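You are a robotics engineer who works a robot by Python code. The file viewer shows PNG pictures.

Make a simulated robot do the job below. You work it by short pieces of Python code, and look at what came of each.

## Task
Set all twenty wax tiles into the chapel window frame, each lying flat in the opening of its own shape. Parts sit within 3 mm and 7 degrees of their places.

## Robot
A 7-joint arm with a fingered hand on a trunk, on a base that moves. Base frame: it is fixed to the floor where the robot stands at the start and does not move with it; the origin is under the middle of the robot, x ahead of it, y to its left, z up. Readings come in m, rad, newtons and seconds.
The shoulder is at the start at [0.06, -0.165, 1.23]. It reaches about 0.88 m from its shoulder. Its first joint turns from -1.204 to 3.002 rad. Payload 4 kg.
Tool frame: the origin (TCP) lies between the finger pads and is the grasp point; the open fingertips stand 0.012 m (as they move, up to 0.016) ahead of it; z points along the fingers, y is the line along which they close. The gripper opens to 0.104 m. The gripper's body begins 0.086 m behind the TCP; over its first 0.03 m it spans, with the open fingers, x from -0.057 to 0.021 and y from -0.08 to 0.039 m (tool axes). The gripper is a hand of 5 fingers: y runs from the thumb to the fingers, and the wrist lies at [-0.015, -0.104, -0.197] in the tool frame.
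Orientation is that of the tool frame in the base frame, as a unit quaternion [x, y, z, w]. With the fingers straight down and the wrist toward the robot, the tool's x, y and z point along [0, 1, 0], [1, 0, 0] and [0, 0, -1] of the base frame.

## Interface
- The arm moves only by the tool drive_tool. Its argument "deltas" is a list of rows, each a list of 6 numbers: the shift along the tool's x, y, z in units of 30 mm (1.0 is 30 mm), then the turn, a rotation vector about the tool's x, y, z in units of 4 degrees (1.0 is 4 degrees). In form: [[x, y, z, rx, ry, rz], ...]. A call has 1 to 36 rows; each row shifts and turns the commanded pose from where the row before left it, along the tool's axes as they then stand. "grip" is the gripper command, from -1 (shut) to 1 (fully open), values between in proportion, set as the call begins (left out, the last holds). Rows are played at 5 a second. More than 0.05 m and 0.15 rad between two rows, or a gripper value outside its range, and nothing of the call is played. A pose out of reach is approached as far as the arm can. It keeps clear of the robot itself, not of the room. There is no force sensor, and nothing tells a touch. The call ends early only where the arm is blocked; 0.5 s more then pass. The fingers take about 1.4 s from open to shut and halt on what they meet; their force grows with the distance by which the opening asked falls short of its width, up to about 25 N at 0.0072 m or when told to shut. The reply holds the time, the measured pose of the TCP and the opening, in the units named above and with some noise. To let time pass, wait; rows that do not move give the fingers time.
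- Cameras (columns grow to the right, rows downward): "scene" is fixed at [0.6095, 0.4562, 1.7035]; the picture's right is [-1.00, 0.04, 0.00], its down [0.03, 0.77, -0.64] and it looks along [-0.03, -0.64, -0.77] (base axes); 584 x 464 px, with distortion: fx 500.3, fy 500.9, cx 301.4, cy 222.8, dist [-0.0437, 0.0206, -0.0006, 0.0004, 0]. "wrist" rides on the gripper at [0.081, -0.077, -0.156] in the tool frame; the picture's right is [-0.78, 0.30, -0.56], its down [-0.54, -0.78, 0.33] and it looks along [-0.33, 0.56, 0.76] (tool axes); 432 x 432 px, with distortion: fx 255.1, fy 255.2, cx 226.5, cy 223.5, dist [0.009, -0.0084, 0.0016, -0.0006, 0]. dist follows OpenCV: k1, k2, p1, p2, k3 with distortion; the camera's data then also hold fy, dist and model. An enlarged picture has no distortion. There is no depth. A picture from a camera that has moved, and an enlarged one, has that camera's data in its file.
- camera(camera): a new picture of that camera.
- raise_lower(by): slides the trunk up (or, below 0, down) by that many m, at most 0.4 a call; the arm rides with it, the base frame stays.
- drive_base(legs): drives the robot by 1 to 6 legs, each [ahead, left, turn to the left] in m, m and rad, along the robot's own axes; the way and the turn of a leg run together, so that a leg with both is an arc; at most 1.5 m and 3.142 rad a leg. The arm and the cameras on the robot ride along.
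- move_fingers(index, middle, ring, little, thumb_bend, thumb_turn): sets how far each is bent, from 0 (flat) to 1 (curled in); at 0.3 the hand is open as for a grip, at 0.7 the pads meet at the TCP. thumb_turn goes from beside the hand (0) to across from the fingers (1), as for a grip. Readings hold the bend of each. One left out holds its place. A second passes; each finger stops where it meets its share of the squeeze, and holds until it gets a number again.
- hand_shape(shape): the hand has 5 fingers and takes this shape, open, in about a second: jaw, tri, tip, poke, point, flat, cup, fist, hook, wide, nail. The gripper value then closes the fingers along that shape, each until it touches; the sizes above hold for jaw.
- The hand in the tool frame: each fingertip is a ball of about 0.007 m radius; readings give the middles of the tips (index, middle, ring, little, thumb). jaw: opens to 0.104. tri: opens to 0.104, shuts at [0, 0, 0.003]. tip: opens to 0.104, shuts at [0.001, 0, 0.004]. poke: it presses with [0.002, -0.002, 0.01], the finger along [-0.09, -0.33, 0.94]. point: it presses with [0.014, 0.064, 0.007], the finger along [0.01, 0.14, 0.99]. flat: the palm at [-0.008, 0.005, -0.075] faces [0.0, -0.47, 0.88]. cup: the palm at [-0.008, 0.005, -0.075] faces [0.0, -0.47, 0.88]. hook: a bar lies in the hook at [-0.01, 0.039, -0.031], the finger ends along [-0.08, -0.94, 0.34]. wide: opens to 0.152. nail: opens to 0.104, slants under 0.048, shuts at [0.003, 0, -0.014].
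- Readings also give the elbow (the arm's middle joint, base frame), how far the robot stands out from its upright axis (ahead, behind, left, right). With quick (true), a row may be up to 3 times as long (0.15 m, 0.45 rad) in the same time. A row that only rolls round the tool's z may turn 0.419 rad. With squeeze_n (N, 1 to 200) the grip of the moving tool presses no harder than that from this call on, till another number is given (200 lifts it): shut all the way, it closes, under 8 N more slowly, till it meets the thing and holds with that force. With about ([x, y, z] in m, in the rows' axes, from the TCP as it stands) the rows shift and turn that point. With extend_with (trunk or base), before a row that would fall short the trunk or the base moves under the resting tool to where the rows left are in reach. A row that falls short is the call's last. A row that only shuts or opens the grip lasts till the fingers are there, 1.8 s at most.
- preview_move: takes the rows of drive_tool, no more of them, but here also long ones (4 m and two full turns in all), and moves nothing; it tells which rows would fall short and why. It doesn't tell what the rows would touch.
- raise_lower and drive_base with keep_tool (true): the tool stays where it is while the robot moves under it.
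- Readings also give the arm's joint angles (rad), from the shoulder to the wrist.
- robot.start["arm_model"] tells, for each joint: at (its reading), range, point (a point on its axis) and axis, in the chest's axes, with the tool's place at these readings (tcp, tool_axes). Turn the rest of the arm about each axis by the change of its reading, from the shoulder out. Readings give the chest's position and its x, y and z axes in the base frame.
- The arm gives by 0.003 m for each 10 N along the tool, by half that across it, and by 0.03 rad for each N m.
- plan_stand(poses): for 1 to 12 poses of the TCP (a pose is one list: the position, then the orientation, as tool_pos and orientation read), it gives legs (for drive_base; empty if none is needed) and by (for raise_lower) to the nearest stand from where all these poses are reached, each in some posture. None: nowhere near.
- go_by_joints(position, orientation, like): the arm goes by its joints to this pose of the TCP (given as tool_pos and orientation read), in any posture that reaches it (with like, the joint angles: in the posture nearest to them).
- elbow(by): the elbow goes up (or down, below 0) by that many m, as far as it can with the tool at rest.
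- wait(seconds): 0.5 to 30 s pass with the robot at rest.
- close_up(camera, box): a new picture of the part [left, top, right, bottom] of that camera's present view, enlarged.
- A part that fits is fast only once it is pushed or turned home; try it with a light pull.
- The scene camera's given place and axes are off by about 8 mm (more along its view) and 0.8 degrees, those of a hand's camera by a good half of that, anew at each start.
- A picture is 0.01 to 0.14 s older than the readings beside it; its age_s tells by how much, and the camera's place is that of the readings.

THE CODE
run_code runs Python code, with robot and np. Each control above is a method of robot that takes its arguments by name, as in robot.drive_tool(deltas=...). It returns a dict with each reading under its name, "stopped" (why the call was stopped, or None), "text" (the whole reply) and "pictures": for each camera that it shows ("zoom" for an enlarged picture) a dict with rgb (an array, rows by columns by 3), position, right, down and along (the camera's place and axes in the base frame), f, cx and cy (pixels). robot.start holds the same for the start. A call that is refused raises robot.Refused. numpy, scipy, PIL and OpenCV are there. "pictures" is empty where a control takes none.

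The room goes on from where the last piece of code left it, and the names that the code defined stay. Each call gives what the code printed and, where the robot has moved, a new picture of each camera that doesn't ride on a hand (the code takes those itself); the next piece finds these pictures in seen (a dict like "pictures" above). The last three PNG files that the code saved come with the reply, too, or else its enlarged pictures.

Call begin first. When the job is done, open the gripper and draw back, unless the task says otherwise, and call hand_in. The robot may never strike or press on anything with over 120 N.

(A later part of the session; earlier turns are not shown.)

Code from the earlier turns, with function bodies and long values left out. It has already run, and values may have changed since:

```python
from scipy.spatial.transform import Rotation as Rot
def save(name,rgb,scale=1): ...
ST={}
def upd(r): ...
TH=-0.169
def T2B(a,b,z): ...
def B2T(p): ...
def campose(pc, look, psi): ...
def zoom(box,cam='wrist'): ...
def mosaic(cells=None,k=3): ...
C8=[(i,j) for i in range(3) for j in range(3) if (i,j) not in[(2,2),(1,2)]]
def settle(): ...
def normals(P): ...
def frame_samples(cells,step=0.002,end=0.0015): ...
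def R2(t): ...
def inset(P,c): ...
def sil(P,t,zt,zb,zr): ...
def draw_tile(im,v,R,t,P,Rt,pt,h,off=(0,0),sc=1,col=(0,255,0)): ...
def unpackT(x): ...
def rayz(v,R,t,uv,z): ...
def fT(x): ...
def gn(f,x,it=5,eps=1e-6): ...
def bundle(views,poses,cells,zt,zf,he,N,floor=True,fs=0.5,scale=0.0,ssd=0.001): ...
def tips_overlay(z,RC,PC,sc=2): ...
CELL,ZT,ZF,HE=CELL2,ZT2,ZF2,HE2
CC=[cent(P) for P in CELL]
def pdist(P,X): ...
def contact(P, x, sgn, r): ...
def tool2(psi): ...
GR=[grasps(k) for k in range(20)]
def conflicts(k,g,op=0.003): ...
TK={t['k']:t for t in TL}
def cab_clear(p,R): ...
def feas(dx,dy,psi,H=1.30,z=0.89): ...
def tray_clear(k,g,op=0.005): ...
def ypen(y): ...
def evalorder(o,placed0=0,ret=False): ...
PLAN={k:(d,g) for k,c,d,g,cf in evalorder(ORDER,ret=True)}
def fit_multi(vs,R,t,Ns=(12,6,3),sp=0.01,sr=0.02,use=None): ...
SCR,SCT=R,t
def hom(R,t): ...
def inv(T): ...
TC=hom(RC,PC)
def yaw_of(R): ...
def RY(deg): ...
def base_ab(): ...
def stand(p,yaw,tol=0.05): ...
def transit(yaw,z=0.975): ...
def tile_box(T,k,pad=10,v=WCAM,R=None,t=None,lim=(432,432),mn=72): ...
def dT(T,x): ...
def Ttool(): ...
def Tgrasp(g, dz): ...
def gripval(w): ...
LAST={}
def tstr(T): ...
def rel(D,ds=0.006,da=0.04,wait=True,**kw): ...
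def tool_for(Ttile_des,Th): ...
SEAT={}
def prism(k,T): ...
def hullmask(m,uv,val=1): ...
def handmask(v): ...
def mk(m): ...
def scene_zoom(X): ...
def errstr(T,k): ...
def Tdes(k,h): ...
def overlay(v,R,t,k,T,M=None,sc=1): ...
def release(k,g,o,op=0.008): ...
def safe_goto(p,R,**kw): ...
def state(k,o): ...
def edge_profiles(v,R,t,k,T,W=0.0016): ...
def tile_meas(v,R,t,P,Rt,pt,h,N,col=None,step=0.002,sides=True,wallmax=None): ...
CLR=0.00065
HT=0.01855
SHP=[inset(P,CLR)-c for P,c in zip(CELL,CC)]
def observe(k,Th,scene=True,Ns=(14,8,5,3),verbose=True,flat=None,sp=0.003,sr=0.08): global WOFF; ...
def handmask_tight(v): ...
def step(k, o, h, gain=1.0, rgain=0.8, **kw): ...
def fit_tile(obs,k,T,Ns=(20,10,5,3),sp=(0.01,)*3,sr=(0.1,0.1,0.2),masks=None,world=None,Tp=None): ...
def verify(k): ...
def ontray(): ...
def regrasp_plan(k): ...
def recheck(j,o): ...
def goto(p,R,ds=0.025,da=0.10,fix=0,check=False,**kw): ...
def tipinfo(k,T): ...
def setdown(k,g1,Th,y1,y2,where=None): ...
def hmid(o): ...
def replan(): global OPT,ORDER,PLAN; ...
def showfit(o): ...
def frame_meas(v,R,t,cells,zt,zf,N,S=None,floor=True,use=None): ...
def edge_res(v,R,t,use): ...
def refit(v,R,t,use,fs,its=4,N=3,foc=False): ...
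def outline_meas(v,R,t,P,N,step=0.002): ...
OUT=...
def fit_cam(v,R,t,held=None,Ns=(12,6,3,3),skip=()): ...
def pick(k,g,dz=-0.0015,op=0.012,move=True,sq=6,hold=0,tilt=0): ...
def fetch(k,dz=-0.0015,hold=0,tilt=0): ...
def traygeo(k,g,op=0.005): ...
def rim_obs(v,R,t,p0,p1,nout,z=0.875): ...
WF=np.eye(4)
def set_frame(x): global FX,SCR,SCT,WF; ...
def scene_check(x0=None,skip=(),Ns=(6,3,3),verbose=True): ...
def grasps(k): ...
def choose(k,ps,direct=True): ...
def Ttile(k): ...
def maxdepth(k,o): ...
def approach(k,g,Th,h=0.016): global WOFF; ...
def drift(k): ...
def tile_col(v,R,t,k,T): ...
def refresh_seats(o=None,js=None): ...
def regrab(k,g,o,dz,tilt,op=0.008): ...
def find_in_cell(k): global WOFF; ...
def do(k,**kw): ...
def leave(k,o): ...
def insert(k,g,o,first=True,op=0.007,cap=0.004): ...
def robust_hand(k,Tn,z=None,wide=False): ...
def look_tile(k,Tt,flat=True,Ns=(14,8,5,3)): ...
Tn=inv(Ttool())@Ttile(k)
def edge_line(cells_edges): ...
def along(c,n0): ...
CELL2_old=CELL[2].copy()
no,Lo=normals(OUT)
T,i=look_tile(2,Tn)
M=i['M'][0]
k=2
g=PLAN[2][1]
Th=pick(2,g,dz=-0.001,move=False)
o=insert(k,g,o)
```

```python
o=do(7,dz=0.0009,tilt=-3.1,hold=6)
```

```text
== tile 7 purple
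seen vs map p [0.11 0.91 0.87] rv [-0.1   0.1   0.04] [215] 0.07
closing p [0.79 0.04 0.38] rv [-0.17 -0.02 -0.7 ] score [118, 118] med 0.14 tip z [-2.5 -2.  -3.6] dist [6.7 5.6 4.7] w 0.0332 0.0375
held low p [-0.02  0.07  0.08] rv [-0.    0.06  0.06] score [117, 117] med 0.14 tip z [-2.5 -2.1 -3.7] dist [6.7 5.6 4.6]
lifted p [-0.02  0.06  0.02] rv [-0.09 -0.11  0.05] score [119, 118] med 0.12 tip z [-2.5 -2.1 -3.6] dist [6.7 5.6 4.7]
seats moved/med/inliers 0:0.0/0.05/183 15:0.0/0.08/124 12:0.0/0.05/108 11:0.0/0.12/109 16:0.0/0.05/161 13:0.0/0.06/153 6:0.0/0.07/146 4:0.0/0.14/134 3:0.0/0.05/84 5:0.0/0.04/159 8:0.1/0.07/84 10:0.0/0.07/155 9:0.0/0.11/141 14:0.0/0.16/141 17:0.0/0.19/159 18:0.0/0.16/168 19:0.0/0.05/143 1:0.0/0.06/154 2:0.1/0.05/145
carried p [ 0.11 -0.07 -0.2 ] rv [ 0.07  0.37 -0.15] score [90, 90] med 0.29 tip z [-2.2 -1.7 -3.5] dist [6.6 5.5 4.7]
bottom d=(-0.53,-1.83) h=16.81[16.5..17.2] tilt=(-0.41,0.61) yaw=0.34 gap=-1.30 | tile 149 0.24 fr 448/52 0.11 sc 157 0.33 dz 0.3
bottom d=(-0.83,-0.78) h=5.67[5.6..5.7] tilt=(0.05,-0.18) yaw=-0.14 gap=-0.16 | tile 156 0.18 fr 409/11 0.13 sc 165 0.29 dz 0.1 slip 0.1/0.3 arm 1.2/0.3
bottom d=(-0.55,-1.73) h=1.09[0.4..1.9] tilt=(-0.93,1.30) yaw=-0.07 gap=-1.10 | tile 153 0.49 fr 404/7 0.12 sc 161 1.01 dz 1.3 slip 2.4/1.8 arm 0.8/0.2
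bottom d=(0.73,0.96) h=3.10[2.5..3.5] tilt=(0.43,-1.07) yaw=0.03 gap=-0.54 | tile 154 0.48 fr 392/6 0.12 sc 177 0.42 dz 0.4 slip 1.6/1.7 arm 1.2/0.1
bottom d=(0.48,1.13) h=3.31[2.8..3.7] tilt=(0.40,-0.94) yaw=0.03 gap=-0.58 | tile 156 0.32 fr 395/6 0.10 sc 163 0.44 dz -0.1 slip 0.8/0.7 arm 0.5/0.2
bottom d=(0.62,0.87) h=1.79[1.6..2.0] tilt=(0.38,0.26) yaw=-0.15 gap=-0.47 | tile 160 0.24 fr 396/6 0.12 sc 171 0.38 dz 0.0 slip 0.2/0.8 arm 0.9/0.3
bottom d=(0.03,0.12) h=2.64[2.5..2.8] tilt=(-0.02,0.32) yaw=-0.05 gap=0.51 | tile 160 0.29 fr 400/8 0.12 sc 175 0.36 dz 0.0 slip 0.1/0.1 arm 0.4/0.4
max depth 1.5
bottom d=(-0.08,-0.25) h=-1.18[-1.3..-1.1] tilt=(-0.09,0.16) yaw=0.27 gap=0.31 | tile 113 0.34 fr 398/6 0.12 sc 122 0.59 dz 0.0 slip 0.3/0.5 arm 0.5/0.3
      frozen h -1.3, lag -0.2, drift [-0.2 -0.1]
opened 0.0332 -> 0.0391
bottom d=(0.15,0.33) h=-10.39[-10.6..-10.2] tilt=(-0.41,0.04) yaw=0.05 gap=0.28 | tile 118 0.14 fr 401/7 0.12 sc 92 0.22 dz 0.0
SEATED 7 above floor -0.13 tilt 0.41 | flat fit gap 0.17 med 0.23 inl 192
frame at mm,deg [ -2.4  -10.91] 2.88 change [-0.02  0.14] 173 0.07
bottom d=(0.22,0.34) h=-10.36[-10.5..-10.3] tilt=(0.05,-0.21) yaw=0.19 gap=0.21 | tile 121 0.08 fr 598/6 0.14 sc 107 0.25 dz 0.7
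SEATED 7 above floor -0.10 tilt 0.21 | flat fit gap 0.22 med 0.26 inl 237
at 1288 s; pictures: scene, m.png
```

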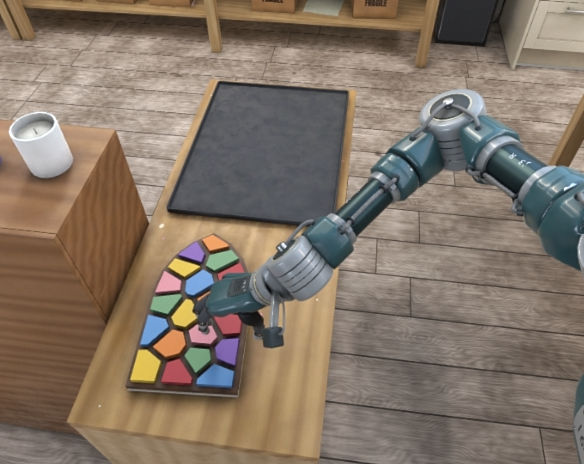

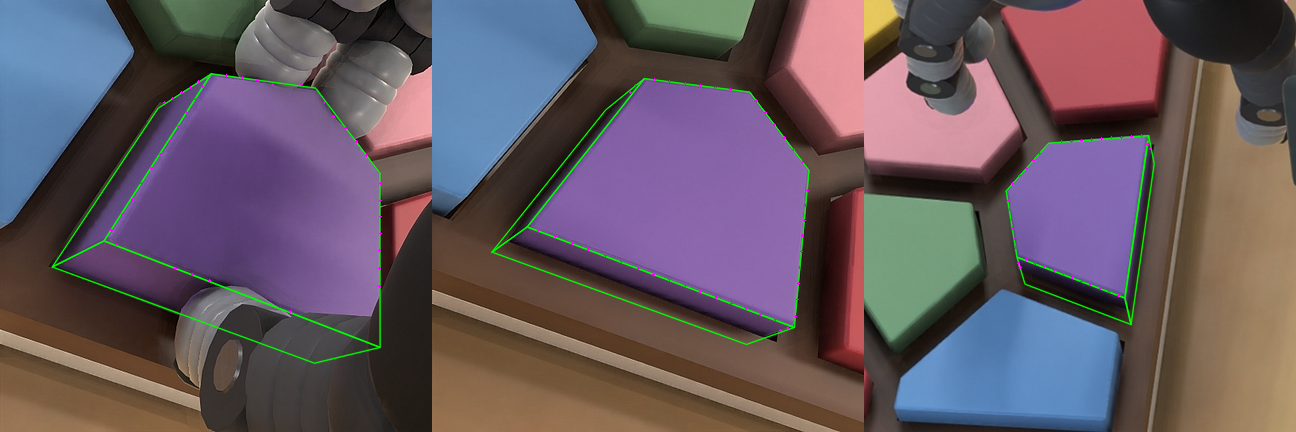

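```python
transit(40,z=1.02);stand(T2B(0.76,-0.08,0),60);upd(robot.drive_tool(deltas=[[0]*6],grip=1))
p,R=campose(T2B(0.72,-0.10,1.17),T2B(0.84,0.0,0.88),TH+np.radians(60));assert safe_goto(p,R);settle();settle()
scene_check();refresh_seats()
v=mosaic(C8,3);C0=WF@Ttool()@TC;Rv,tv,i2=fit_cam(v,C0[:3,:3],C0[:3,3],None,Ns=(14,8,4,3));print('camera fit',i2['n'],i2['nf'],round(i2['med'],2),np.round((tv-C0[:3,3])*1000,1))
hm=mk(handmask(v))
for j in range(20):
    T,i=fit_tile([(v,Rv,tv),(scene_zoom(SEAT[j][:3,3]),SCR,SCT)],j,SEAT[j],(5,4,3,3),sp=(0.004,)*3,sr=(0.08,)*3,world=np.eye(4),masks=[hm,None])
    rv=np.degrees(Rot.from_matrix(T[:3,:3]).as_rotvec())
    print('%2d %-6s offset %.2f mm  above floor %+.2f mm  tilt %.2f  turn %+.2f  points %s med %.2f'%(j,TK[j]['c'],np.linalg.norm(T[:2,3]-CC[j])*1000,(T[2,3]-HT-0.0005-ZF)*1000,np.linalg.norm(rv[:2]),rv[2],i['n'],i['med']))
save('m.png',v['rgb'][:,:900])
```

```text
frame at mm,deg [ -2.4  -10.91] 2.88 change [0.01 0.  ] 166 0.05
seats moved/med/inliers 0:0.1/0.06/183 15:0.2/0.08/132 12:0.2/0.05/112 11:0.2/0.13/121 16:0.1/0.04/161 13:0.1/0.07/152 6:0.5/0.06/153 4:0.1/0.14/133 3:0.3/0.06/83 5:0.1/0.04/159 8:0.1/0.06/86 10:0.1/0.07/156 9:0.2/0.08/147 14:0.2/0.13/148 17:0.1/0.20/158 18:0.2/0.17/168 19:0.2/0.07/143 1:0.1/0.09/154 2:0.2/0.06/145 7:0.2/0.13/102
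camera fit 1964 329 0.15 [ 0.2  1.4 -1.7]
 0 yellow offset 0.64 mm  above floor +0.11 mm  tilt 0.08  turn -0.01  points [172, 183] med 0.09
 1 red    offset 0.63 mm  above floor +0.03 mm  tilt 0.28  turn +0.01  points [156, 161] med 0.08
 2 blue   offset 0.43 mm  above floor +0.03 mm  tilt 0.13  turn +0.01  points [167, 145] med 0.06
 3 green  offset 0.50 mm  above floor -0.02 mm  tilt 0.02  turn +0.08  points [128, 89] med 0.10
 4 orange offset 0.44 mm  above floor +0.13 mm  tilt 0.22  turn +0.04  points [119, 139] med 0.10
 5 blue   offset 0.64 mm  above floor +0.04 mm  tilt 0.15  turn +0.01  points [172, 159] med 0.06
 6 pink   offset 0.28 mm  above floor +0.04 mm  tilt 0.13  turn -0.22  points [154, 155] med 0.12
 7 purple offset 0.23 mm  above floor +0.10 mm  tilt 0.20  turn +0.20  points [153, 107] med 0.08
 8 red    offset 0.11 mm  above floor +0.05 mm  tilt 0.31  turn +0.55  points [159, 90] med 0.08
 9 yellow offset 0.52 mm  above floor +0.04 mm  tilt 0.37  turn +0.10  points [161, 147] med 0.06
10 green  offset 0.36 mm  above floor +0.24 mm  tilt 0.23  turn +0.30  points [115, 163] med 0.07
11 orange offset 0.24 mm  above floor +0.07 mm  tilt 0.34  turn +0.11  points [118, 121] med 0.08
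12 purple offset 1.19 mm  above floor +0.11 mm  tilt 0.10  turn +0.08  points [143, 113] med 0.05
13 pink   offset 0.49 mm  above floor +0.06 mm  tilt 0.27  turn +0.13  points [107, 161] med 0.05
14 blue   offset 0.48 mm  above floor +0.08 mm  tilt 0.25  turn +0.42  points [127, 158] med 0.12
15 red    offset 0.65 mm  above floor +0.04 mm  tilt 0.18  turn +0.06  points [128, 139] med 0.09
16 yellow offset 0.45 mm  above floor +0.07 mm  tilt 0.20  turn +0.10  points [132, 164] med 0.05
17 purple offset 1.30 mm  above floor -0.14 mm  tilt 0.30  turn +0.23  points [143, 161] med 0.16
18 green  offset 0.33 mm  above floor -0.05 mm  tilt 0.28  turn +0.38  points [108, 170] med 0.10
19 orange offset 0.40 mm  above floor -0.07 mm  tilt 0.26  turn +0.73  points [106, 148] med 0.08
at 1316 s; pictures: scene, m.png
```

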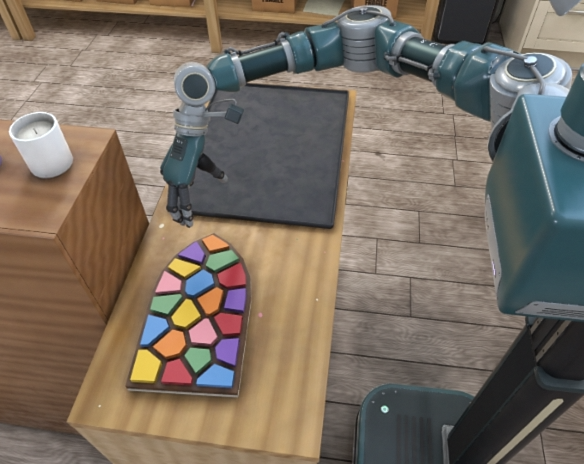

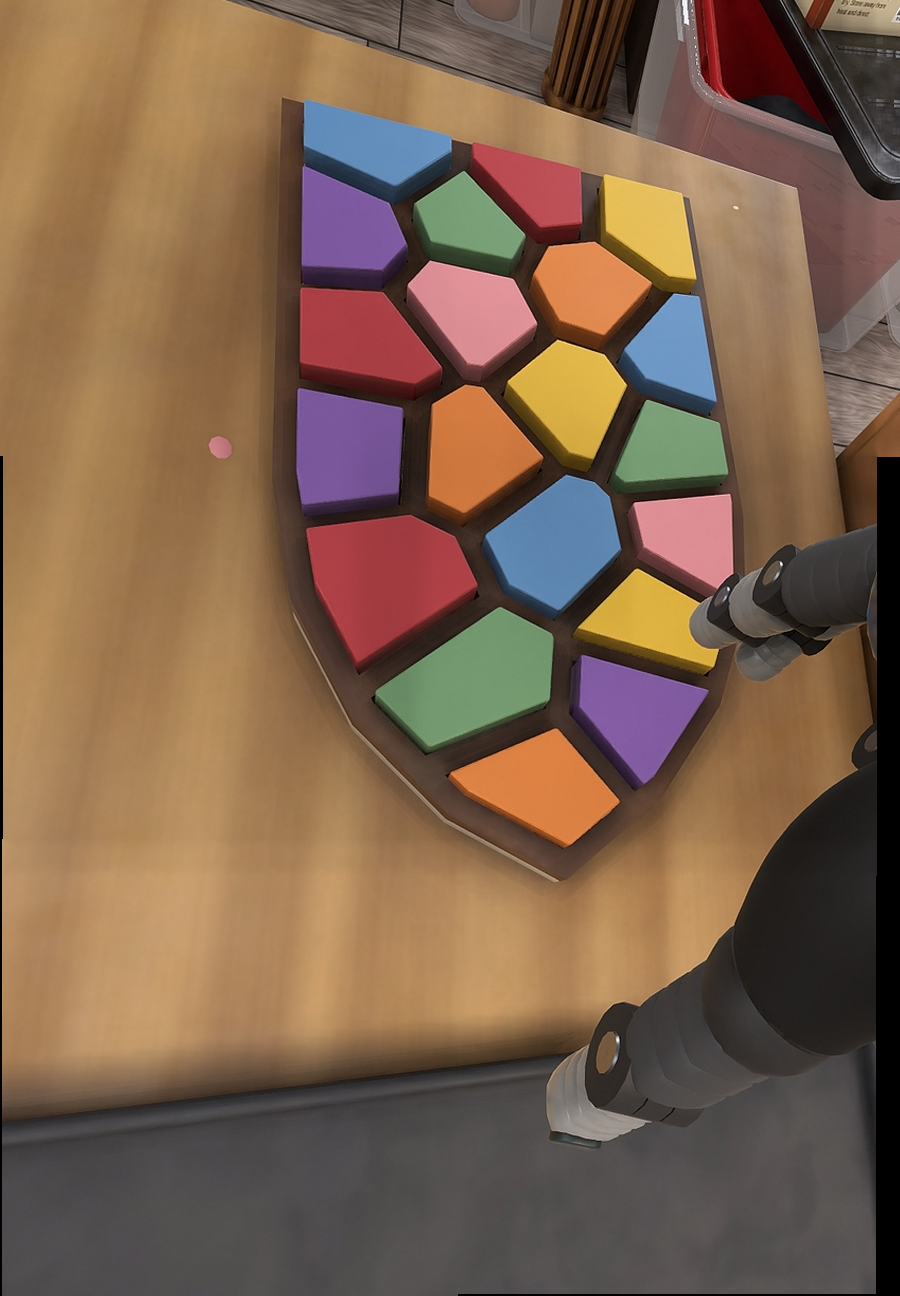

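```python
(ac,bc),h=base_ab()
assert safe_goto(T2B(ac+0.46,bc-0.28,1.10),RY(20));upd(robot.hand_shape(shape='jaw'));upd(robot.drive_tool(deltas=[[0]*6],grip=1))
upd(robot.drive_base(legs=[[-0.14,0,0]]));upd(robot.wait(seconds=3));print(B2T(ST['p']),ST['grip_width'],base_ab())
scene_check();refresh_seats()
save('m.png',zoom([90,215,300,410],'scene')['rgb'],1.5)
```

```text
[ 0.5371 -0.1584  1.0968] 0.1018 (array([0.0769, 0.1242]), -0.164)
frame at mm,deg [ -2.4  -10.91] 2.88 change [-0. -0.] 170 0.06
seats moved/med/inliers 0:0.0/0.05/183 15:0.1/0.10/118 12:0.2/0.06/108 11:0.0/0.14/109 16:0.0/0.05/160 13:0.0/0.06/153 6:0.0/0.08/151 4:0.0/0.15/132 3:0.0/0.07/83 5:0.0/0.04/157 8:0.1/0.04/84 10:0.0/0.09/155 9:0.1/0.11/140 14:0.0/0.16/139 17:0.1/0.19/158 18:0.1/0.18/168 19:0.0/0.06/143 1:0.0/0.09/155 2:0.0/0.05/144 7:0.1/0.17/100
at 1327 s; pictures: scene, m.png
```

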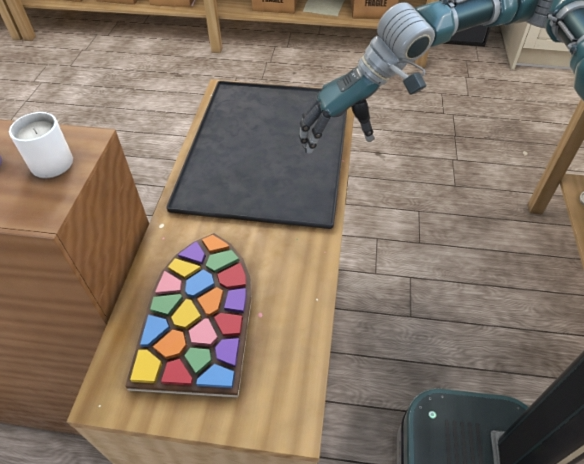

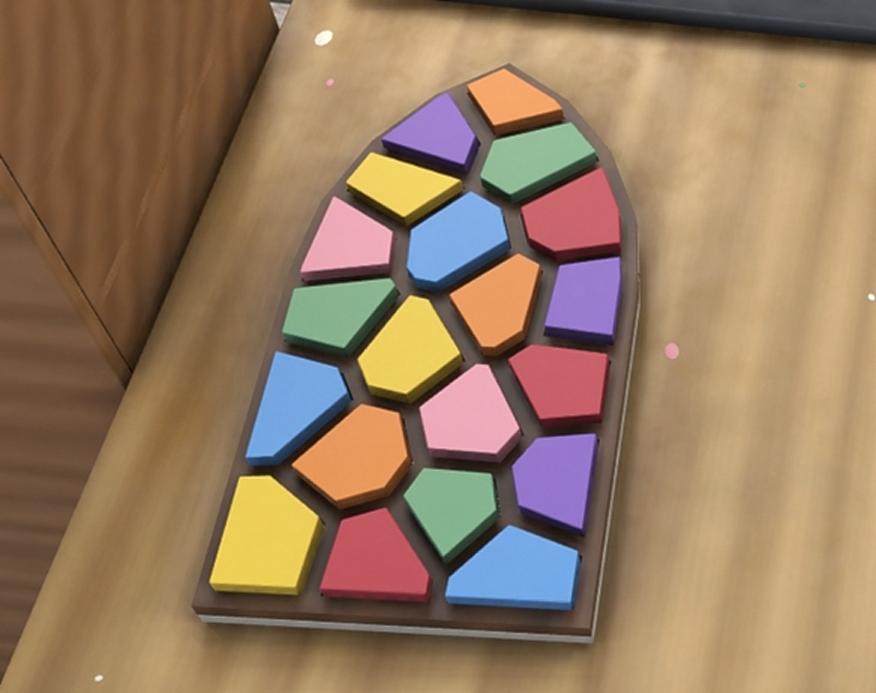

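Request:
hand_in()

```text
Handed in.
```

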